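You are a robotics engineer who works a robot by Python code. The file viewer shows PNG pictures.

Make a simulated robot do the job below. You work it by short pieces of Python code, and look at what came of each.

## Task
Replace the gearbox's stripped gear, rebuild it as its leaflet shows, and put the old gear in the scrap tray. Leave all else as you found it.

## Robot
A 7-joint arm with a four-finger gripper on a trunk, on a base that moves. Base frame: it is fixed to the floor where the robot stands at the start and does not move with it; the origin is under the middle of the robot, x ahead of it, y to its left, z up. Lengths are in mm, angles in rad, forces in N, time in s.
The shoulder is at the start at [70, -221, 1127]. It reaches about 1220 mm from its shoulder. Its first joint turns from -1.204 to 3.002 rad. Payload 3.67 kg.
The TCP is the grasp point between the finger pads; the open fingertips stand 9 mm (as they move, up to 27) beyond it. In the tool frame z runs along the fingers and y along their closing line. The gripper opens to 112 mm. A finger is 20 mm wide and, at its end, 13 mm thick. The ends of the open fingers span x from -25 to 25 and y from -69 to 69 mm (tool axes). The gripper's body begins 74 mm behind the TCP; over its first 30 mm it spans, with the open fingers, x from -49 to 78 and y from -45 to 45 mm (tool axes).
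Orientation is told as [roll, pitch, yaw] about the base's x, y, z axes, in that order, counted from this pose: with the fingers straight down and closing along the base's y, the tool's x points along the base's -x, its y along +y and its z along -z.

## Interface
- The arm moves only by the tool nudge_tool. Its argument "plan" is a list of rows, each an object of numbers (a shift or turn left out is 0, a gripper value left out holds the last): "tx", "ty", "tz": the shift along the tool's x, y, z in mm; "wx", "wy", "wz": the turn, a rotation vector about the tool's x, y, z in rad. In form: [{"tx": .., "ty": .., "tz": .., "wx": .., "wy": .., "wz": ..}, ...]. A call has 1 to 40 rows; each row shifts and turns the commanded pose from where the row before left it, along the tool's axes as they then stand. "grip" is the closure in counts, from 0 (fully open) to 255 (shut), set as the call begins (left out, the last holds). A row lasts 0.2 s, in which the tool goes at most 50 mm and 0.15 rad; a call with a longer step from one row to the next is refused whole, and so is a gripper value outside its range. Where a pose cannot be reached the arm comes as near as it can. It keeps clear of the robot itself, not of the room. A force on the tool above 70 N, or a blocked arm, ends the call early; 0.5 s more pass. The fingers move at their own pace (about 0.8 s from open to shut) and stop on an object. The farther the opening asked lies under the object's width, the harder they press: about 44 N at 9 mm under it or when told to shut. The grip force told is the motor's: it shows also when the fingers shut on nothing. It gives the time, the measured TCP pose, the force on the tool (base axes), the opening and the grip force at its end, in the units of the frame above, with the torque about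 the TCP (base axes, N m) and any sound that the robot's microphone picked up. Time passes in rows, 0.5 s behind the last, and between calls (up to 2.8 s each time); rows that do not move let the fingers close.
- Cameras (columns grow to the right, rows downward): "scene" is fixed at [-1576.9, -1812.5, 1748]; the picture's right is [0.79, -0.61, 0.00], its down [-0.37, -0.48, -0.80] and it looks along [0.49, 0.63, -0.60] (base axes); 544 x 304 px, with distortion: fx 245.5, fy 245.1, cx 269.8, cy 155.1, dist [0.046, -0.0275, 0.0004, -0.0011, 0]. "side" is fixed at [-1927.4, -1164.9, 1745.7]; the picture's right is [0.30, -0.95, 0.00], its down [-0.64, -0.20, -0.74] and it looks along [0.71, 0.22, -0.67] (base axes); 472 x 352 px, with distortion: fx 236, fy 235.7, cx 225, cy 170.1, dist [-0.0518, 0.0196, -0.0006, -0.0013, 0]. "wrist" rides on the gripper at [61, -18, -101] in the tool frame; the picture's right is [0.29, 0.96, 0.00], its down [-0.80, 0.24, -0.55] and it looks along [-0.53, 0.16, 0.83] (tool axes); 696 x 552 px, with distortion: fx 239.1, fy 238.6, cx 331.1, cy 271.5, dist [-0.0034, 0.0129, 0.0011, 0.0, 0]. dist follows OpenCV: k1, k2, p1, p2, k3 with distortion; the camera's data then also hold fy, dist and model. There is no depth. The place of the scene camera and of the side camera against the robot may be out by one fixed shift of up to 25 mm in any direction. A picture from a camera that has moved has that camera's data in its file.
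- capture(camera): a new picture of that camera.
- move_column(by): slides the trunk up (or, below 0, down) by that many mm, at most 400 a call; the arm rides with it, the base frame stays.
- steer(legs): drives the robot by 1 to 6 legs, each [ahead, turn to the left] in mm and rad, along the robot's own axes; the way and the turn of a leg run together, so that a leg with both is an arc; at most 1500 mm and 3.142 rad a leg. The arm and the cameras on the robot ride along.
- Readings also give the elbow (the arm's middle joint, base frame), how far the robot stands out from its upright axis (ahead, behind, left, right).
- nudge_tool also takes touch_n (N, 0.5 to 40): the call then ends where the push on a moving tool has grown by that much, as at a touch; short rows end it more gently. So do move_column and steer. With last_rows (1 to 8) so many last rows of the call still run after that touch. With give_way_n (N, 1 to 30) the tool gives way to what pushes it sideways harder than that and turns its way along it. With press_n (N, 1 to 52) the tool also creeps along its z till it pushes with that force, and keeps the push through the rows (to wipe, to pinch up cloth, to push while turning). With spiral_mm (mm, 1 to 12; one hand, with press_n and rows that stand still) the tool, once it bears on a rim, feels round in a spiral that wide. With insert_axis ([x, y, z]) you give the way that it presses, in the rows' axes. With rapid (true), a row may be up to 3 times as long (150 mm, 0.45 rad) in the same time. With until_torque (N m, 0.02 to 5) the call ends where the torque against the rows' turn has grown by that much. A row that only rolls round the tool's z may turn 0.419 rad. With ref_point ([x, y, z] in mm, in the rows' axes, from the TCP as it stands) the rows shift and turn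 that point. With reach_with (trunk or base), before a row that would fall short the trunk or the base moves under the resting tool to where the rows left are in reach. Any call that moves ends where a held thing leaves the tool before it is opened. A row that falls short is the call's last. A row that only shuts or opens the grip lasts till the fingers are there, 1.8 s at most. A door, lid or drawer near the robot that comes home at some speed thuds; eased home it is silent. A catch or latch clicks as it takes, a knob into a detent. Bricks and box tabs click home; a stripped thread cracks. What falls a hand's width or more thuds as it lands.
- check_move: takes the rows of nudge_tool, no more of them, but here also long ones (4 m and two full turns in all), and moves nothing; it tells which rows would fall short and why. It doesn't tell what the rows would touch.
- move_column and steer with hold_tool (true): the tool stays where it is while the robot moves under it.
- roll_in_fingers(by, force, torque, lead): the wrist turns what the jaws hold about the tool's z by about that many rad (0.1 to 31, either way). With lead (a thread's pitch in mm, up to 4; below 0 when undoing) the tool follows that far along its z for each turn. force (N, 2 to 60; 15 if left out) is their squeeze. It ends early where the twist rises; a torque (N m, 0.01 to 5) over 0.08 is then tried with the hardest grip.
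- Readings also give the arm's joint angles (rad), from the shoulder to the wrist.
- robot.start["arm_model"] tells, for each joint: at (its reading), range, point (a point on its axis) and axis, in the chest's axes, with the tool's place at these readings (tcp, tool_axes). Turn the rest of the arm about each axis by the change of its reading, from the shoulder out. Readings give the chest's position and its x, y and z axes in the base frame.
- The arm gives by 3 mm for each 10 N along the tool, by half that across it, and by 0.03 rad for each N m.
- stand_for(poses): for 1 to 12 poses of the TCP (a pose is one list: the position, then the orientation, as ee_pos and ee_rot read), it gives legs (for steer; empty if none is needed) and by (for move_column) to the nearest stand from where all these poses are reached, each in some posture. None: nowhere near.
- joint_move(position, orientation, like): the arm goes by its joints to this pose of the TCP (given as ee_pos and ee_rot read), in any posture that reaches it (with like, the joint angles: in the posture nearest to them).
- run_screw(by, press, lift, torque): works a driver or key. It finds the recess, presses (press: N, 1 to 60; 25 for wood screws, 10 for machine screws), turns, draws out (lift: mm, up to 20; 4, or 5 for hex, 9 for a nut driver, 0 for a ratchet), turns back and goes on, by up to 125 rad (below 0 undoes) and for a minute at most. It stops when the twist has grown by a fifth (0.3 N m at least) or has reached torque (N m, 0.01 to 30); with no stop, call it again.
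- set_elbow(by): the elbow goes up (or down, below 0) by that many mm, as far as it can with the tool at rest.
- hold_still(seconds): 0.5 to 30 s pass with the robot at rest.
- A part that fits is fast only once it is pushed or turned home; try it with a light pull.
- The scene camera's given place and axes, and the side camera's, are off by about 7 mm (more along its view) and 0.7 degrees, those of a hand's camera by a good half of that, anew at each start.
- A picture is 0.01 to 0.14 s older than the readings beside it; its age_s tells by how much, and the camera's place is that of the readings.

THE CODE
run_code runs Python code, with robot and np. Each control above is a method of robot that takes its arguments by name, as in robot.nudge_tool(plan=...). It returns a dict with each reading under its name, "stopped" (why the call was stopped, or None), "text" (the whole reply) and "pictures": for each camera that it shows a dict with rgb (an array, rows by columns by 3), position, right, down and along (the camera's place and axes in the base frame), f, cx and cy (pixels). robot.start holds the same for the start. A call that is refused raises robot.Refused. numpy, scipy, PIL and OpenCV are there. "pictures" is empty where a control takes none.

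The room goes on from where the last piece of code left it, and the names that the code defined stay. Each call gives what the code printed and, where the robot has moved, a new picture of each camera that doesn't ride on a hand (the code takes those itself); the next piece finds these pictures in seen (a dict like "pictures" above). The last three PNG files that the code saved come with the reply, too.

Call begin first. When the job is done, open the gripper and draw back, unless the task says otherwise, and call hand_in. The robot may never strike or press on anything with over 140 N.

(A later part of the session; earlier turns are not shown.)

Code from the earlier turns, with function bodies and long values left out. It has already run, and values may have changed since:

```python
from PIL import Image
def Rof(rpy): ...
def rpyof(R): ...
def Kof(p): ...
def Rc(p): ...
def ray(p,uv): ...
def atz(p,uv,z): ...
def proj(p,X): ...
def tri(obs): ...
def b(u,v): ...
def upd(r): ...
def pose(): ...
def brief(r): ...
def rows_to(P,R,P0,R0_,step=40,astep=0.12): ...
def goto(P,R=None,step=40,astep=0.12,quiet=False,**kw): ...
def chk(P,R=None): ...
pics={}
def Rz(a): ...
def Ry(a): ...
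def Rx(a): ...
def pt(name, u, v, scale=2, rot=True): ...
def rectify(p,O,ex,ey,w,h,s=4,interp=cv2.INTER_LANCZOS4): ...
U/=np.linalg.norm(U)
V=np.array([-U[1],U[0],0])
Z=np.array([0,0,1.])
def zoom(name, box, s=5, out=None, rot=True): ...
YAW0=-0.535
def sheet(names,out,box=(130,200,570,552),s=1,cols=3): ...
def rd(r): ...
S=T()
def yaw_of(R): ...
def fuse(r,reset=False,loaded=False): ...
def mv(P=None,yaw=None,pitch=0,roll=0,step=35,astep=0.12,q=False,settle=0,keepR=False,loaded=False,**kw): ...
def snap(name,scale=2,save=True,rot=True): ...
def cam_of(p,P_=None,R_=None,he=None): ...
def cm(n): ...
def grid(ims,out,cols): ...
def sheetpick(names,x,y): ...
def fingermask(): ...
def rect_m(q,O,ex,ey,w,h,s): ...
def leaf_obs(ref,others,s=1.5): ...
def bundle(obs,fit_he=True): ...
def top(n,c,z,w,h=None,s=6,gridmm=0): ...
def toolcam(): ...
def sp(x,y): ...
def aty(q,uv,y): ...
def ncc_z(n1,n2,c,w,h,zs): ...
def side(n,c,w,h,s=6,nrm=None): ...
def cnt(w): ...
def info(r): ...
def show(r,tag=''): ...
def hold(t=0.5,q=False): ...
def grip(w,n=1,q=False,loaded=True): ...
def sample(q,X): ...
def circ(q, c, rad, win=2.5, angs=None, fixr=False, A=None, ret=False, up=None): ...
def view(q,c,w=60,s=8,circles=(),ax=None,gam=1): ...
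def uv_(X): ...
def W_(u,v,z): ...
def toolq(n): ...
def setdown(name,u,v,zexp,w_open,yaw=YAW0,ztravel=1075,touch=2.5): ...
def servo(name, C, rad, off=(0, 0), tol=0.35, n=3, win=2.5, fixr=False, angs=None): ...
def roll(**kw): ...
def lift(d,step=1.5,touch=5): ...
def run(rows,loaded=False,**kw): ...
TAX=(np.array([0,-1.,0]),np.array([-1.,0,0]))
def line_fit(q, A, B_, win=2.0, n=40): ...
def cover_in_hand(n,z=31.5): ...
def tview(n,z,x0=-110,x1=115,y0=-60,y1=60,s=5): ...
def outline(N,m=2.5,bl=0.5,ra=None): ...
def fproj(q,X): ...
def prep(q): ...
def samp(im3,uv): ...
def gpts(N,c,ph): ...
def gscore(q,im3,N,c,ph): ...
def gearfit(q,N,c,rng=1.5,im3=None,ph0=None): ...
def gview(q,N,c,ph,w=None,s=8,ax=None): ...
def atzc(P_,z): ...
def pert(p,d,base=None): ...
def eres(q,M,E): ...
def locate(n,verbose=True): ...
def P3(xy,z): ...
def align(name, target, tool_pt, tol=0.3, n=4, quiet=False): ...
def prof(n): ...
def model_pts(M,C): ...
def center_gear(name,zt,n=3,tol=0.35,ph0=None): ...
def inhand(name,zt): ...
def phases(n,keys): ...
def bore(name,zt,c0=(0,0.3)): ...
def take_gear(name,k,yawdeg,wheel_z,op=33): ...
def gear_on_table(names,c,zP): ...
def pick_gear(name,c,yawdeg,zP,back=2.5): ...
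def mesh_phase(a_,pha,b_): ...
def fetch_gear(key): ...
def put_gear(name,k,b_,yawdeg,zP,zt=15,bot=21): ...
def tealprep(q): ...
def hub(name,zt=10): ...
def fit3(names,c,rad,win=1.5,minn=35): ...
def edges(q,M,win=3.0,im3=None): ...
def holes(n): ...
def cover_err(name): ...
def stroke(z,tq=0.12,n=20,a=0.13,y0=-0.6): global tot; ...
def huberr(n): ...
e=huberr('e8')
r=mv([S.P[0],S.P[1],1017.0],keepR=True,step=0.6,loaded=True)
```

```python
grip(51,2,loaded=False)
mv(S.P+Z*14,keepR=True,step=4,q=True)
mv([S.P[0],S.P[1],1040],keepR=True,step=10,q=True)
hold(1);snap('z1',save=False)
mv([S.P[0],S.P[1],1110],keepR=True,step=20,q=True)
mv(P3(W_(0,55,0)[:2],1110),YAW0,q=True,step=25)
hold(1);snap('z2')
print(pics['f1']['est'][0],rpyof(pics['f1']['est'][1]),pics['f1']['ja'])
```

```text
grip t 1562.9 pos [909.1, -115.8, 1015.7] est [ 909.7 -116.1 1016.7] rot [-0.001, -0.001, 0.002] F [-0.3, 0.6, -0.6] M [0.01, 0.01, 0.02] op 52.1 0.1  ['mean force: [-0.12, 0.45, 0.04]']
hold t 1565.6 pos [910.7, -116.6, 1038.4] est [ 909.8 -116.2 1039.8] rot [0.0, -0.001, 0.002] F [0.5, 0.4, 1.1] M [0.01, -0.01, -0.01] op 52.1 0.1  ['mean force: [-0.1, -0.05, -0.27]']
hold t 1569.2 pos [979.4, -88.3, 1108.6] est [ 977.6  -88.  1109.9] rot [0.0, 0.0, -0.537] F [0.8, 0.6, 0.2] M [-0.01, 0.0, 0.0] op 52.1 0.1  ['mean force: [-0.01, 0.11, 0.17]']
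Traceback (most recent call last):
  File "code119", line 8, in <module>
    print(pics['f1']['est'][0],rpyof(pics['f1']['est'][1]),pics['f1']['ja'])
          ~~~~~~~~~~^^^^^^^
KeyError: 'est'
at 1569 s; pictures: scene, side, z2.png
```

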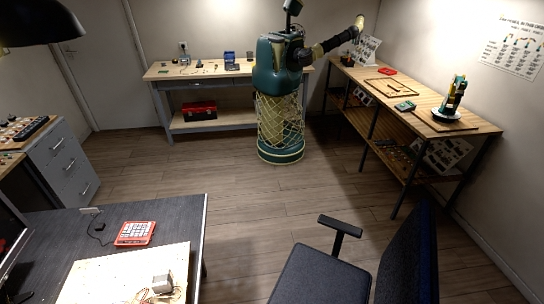

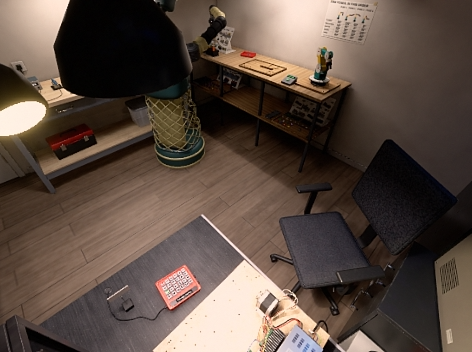

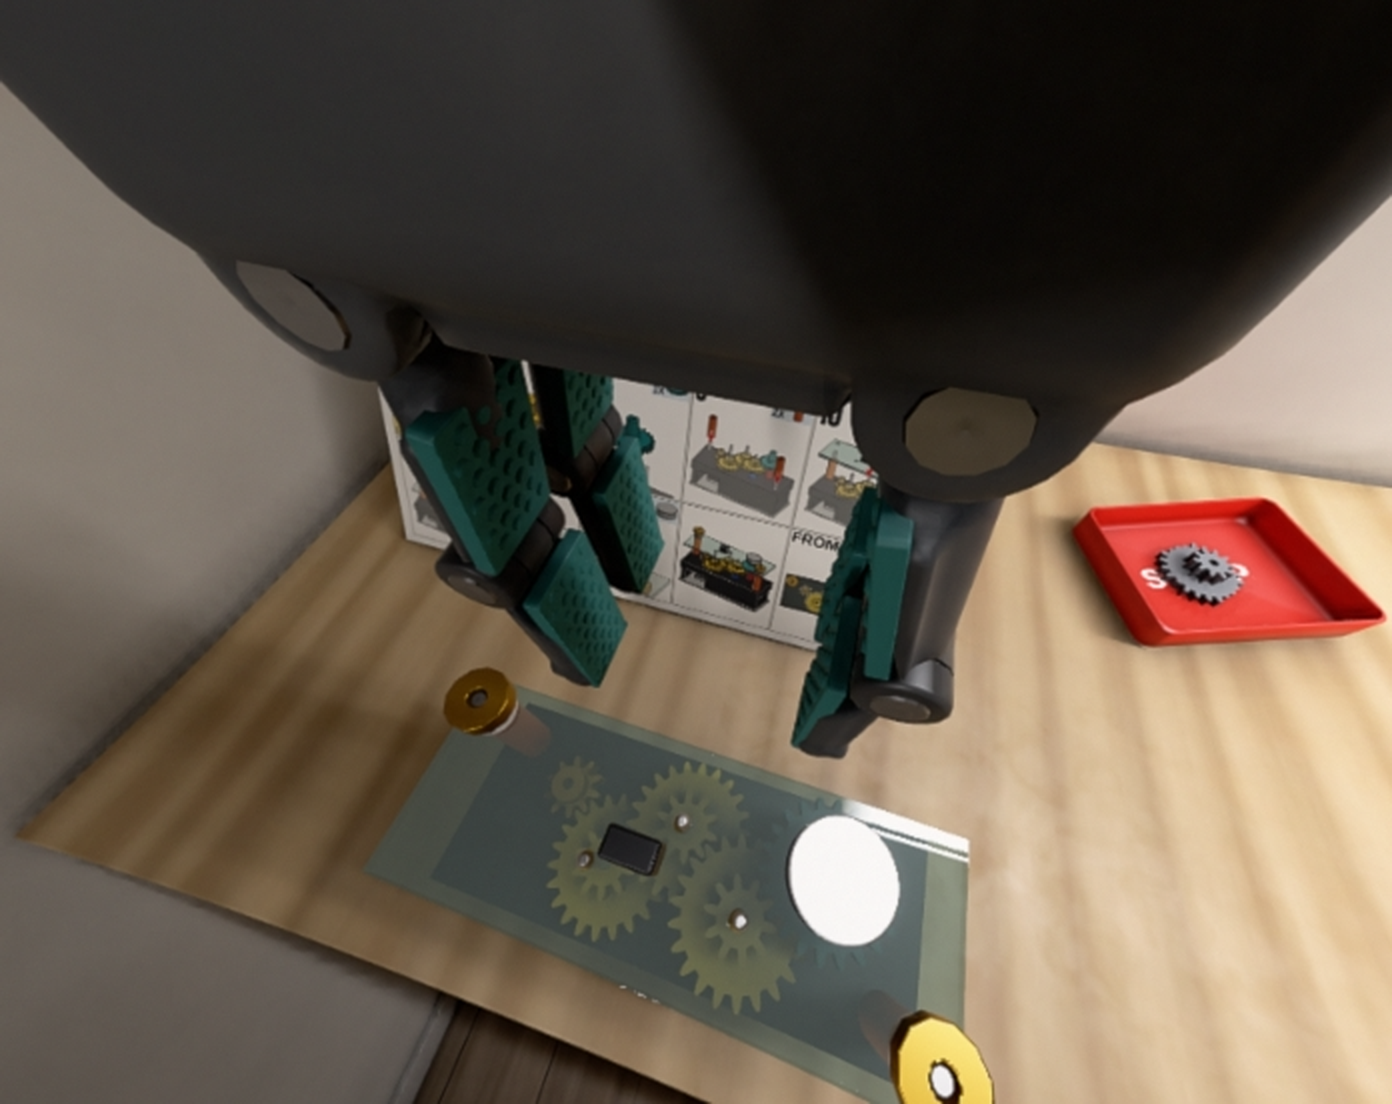

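```python
print(pics['f1'].get('tcp'))
grip(112,1,q=True,loaded=False)
mv([835,17,1110],YAW0,q=True,step=25)
mv([835,17,1110],-0.52,pitch=-1.15,q=True,astep=0.08)
r=mv([835,17,1014],-0.52,pitch=-1.15,step=12,touch_n=6)
r=mv([843,12,1014],-0.52,pitch=-1.15,step=4,touch_n=6)
hold(1.5);snap('z3')
a=Image.fromarray(pics['f1']['rgb']).resize((1392,1104),Image.LANCZOS).rotate(180);a.save('f1_old.png')
```

```text
(array([ 843.2,   12. , 1014. ]), array([[-0.353,  0.499,  0.792],
       [ 0.203,  0.867, -0.455],
       [-0.913,  0.   , -0.408]]))
 t 1579.8 pos [834.3, 17.5, 1013.5] est [ 834.9   17.  1014. ] rot [0.0, -1.147, -0.522] F [-0.3, 0.3, -0.1] M [0.01, -0.02, -0.05] op 111.6 0.0  
 t 1580.8 pos [842.7, 11.7, 1013.5] est [ 843.   12. 1014.] rot [0.0, -1.147, -0.52] F [-0.1, 0.2, -0.6] M [-0.01, -0.01, 0.03] op 111.6 0.1  
hold t 1582.3 pos [842.6, 11.8, 1013.7] est [ 843.   12. 1014.] rot [0.0, -1.147, -0.522] F [0.7, 0.2, 0.3] M [0.02, -0.01, -0.01] op 111.6 0.1  ['mean force: [-0.29, 0.06, 0.0]']
at 1582 s; pictures: scene, side, z3.png, f1_old.png
```

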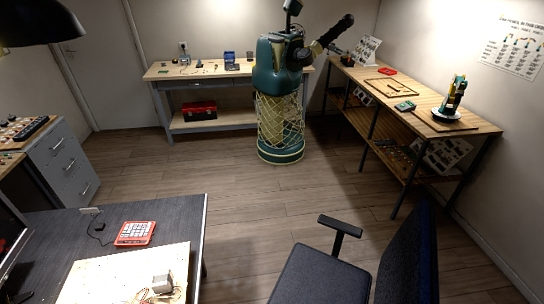

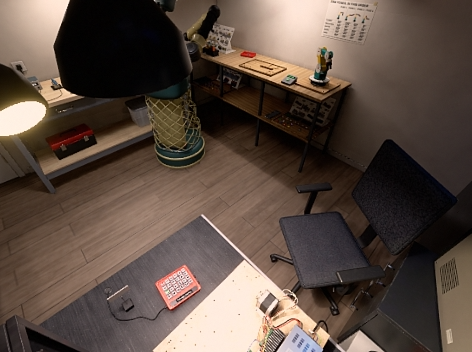

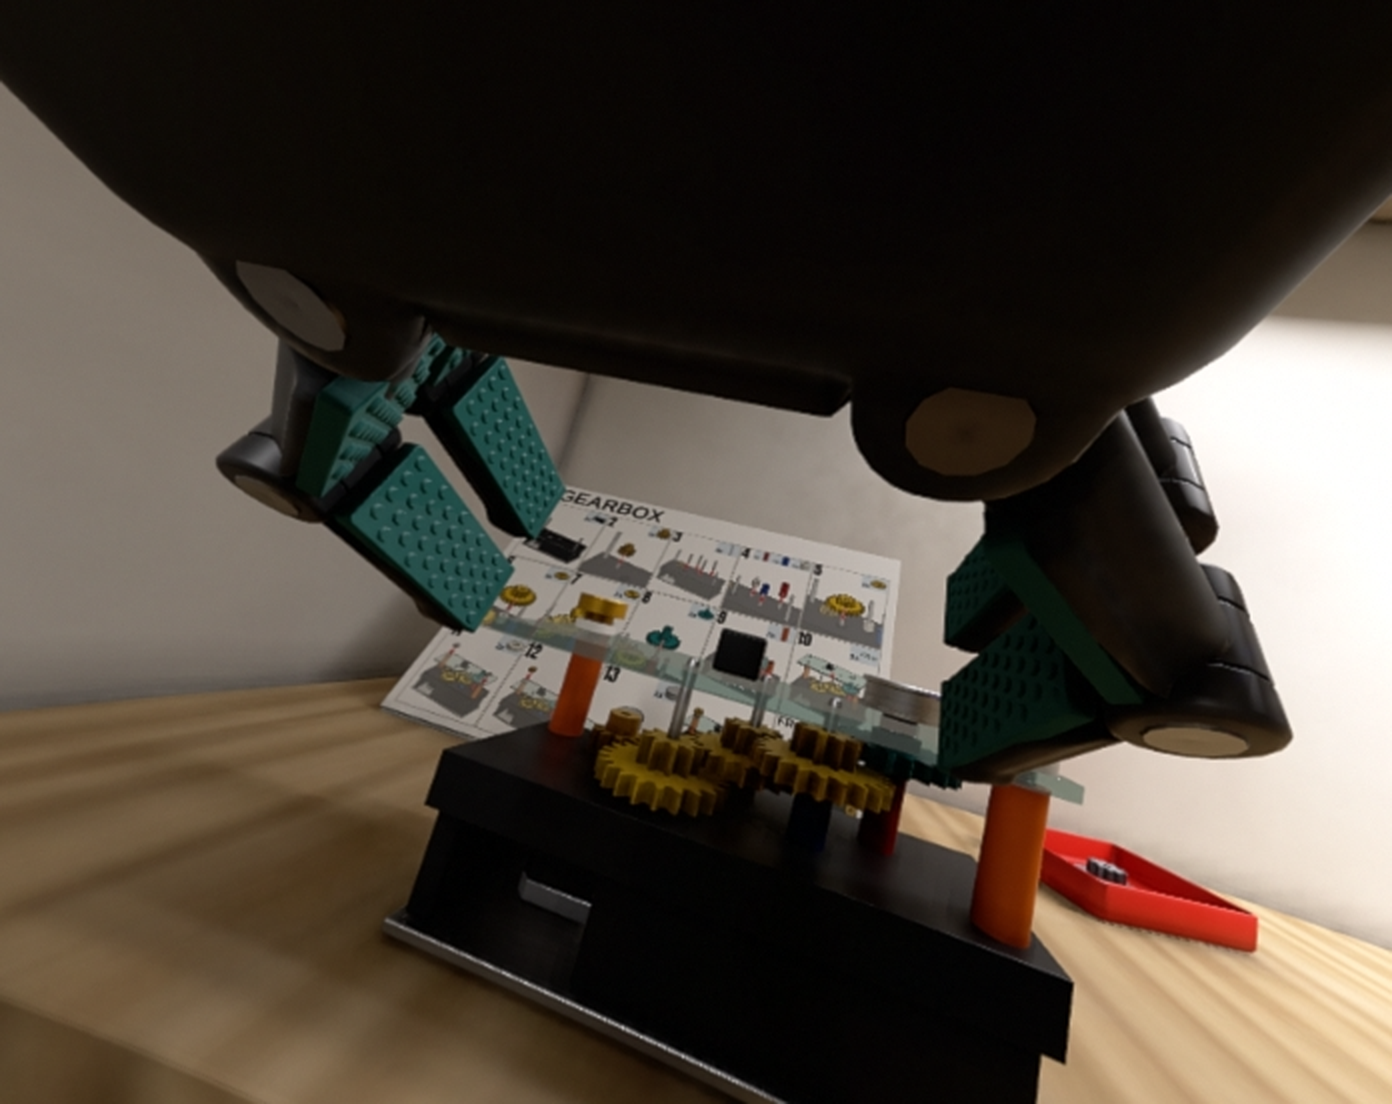

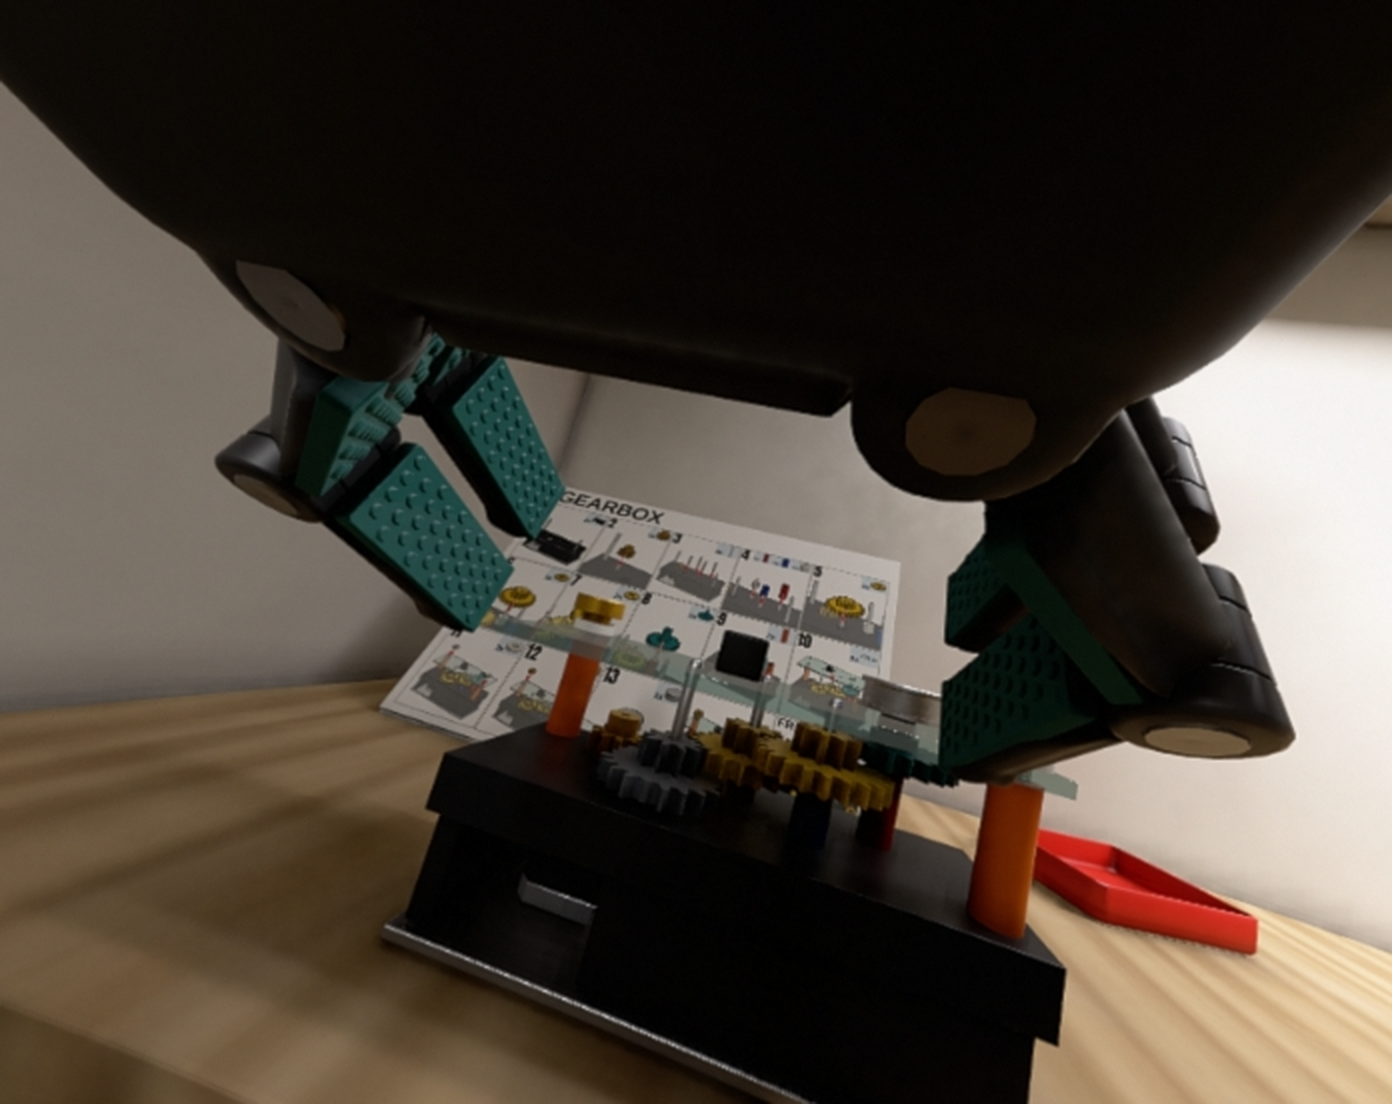

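```python
Pz=S.P+np.array(V)*(-14)+np.array(U)*85
r=mv(S.P+np.array(V)*(-14),keepR=True,step=7,q=True)
r=mv(Pz,keepR=True,step=12,touch_n=6)
hold(1.5);snap('z4')
def crop(n,box,s=5):
    im=Image.fromarray(pics[n]['rgb']).rotate(180).crop(box);return np.array(im.resize((im.width*s,im.height*s),Image.LANCZOS))
grid([crop('f1',(265,280,490,420),4),crop('z3',(265,280,490,420),4)],'o.png',1)
```

```text
t 1587.0 pos [786.4, -52.9, 1013.8] est [ 787.5  -53.9 1013.9] rot [0.002, -1.147, -0.52] F [-0.4, -0.1, 0.2] M [0.03, -0.02, 0.02] op 111.6 0.0  
hold t 1588.5 pos [786.8, -52.8, 1013.9] est [ 787.5  -53.9 1013.9] rot [0.0, -1.147, -0.522] F [-0.2, -0.4, 0.2] M [0.0, 0.0, 0.0] op 111.6 0.0  ['mean force: [-0.18, -0.01, -0.08]']
at 1589 s; pictures: scene, side, z4.png, o.png
```

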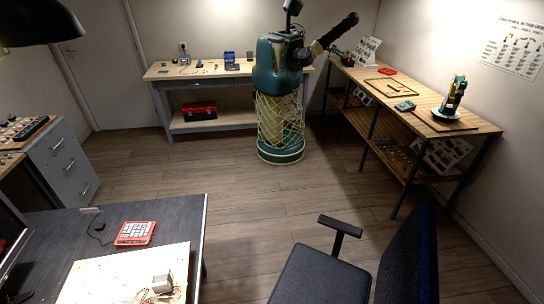

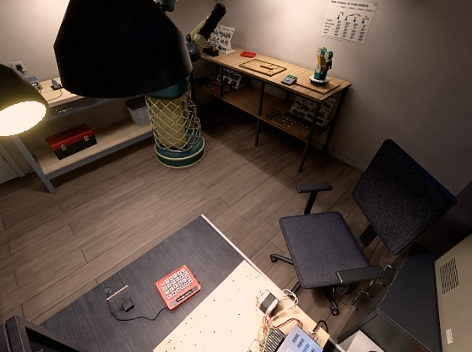

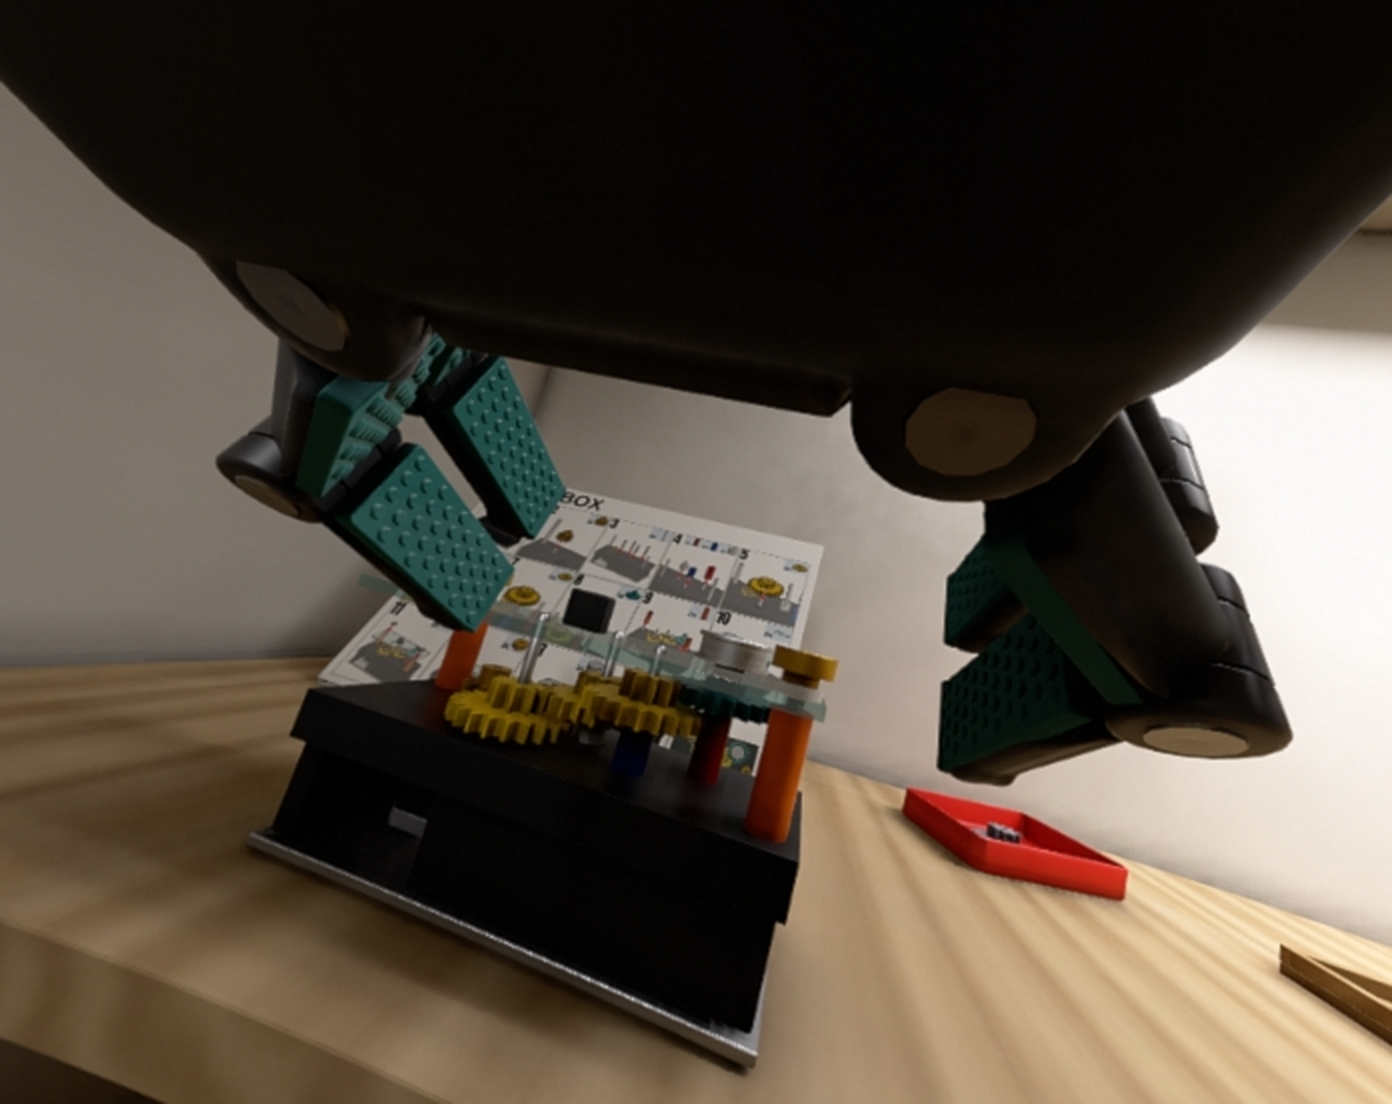

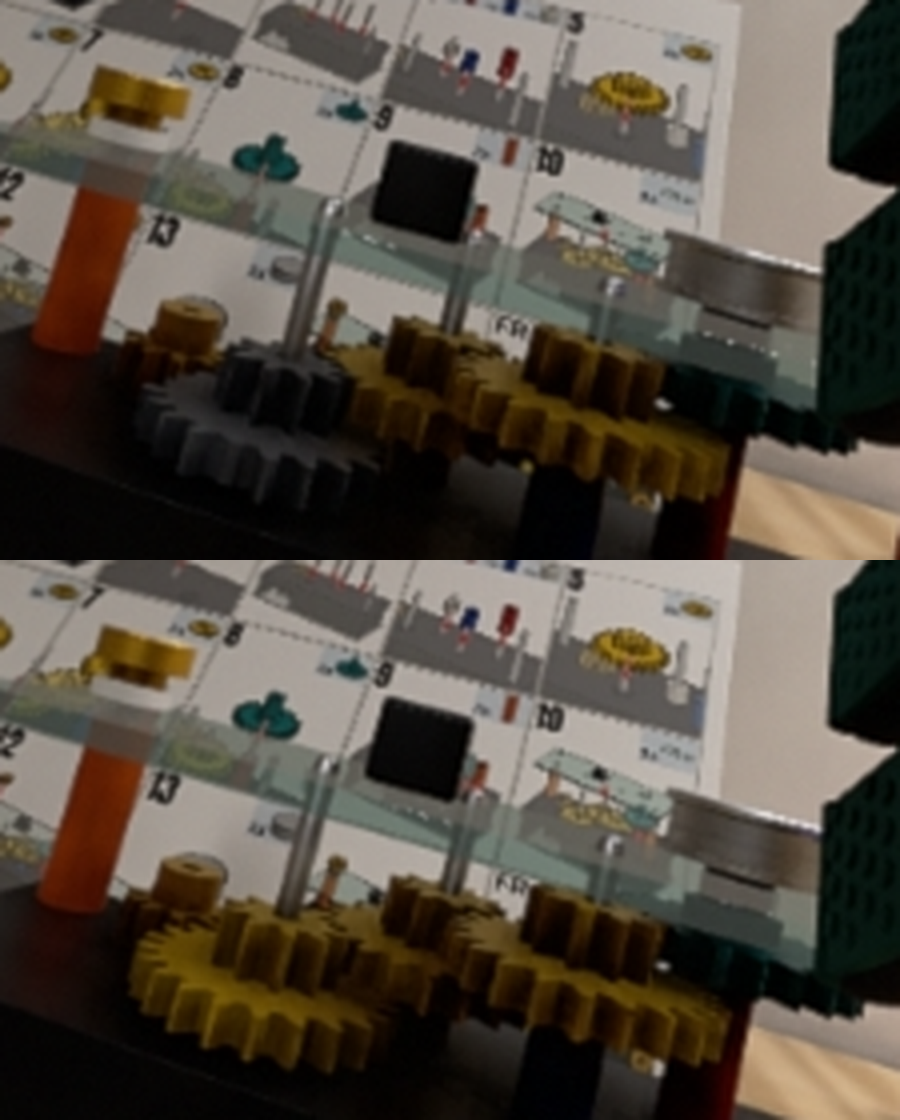

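```python
mv(S.P+Z*140,keepR=True,step=20,q=True)
mv([700,-200,1200],YAW0,pitch=-0.3,step=20,astep=0.08)
hold(1.5);snap('z5')
```

```text
t 1593.2 pos [700.0, -200.3, 1199.2] est [ 700.  -200.  1199.9] rot [0.004, -0.301, -0.537] F [0.0, 0.2, 0.0] M [0.0, 0.0, -0.01] op 111.6 0.0  
hold t 1594.7 pos [700.0, -200.2, 1199.2] est [ 700.  -200.  1199.9] rot [0.002, -0.301, -0.537] F [-0.3, -0.8, -0.1] M [-0.03, -0.02, 0.04] op 111.6 0.1  ['mean force: [-0.14, 0.01, 0.04]']
at 1595 s; pictures: scene, side, z5.png
```

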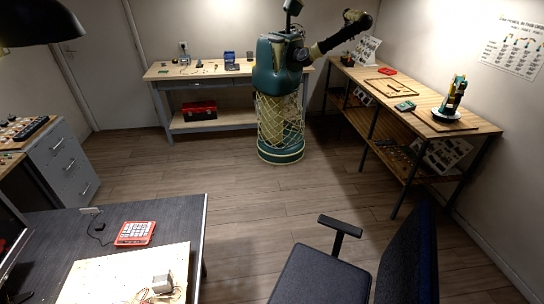

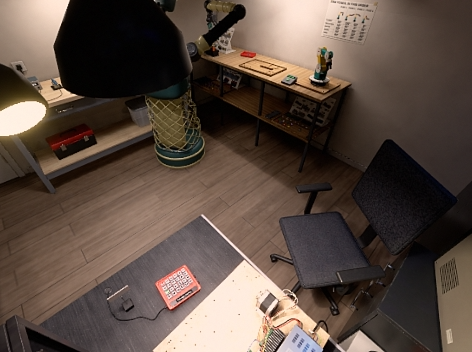

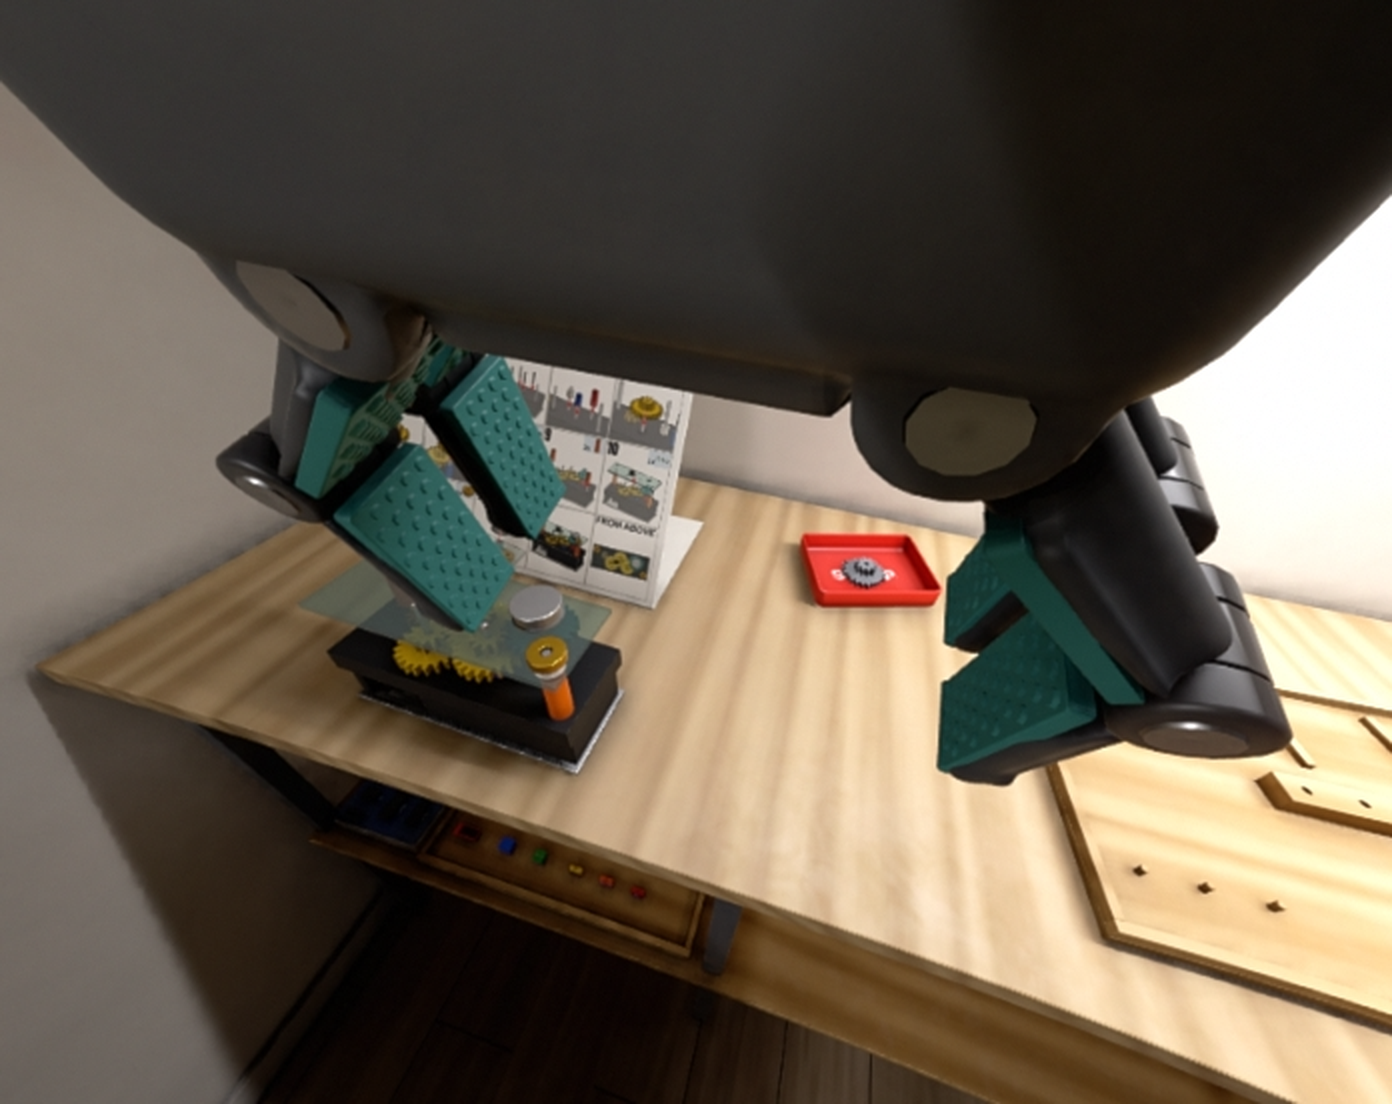

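Request:
hand_in()

```text
Handed in.
```

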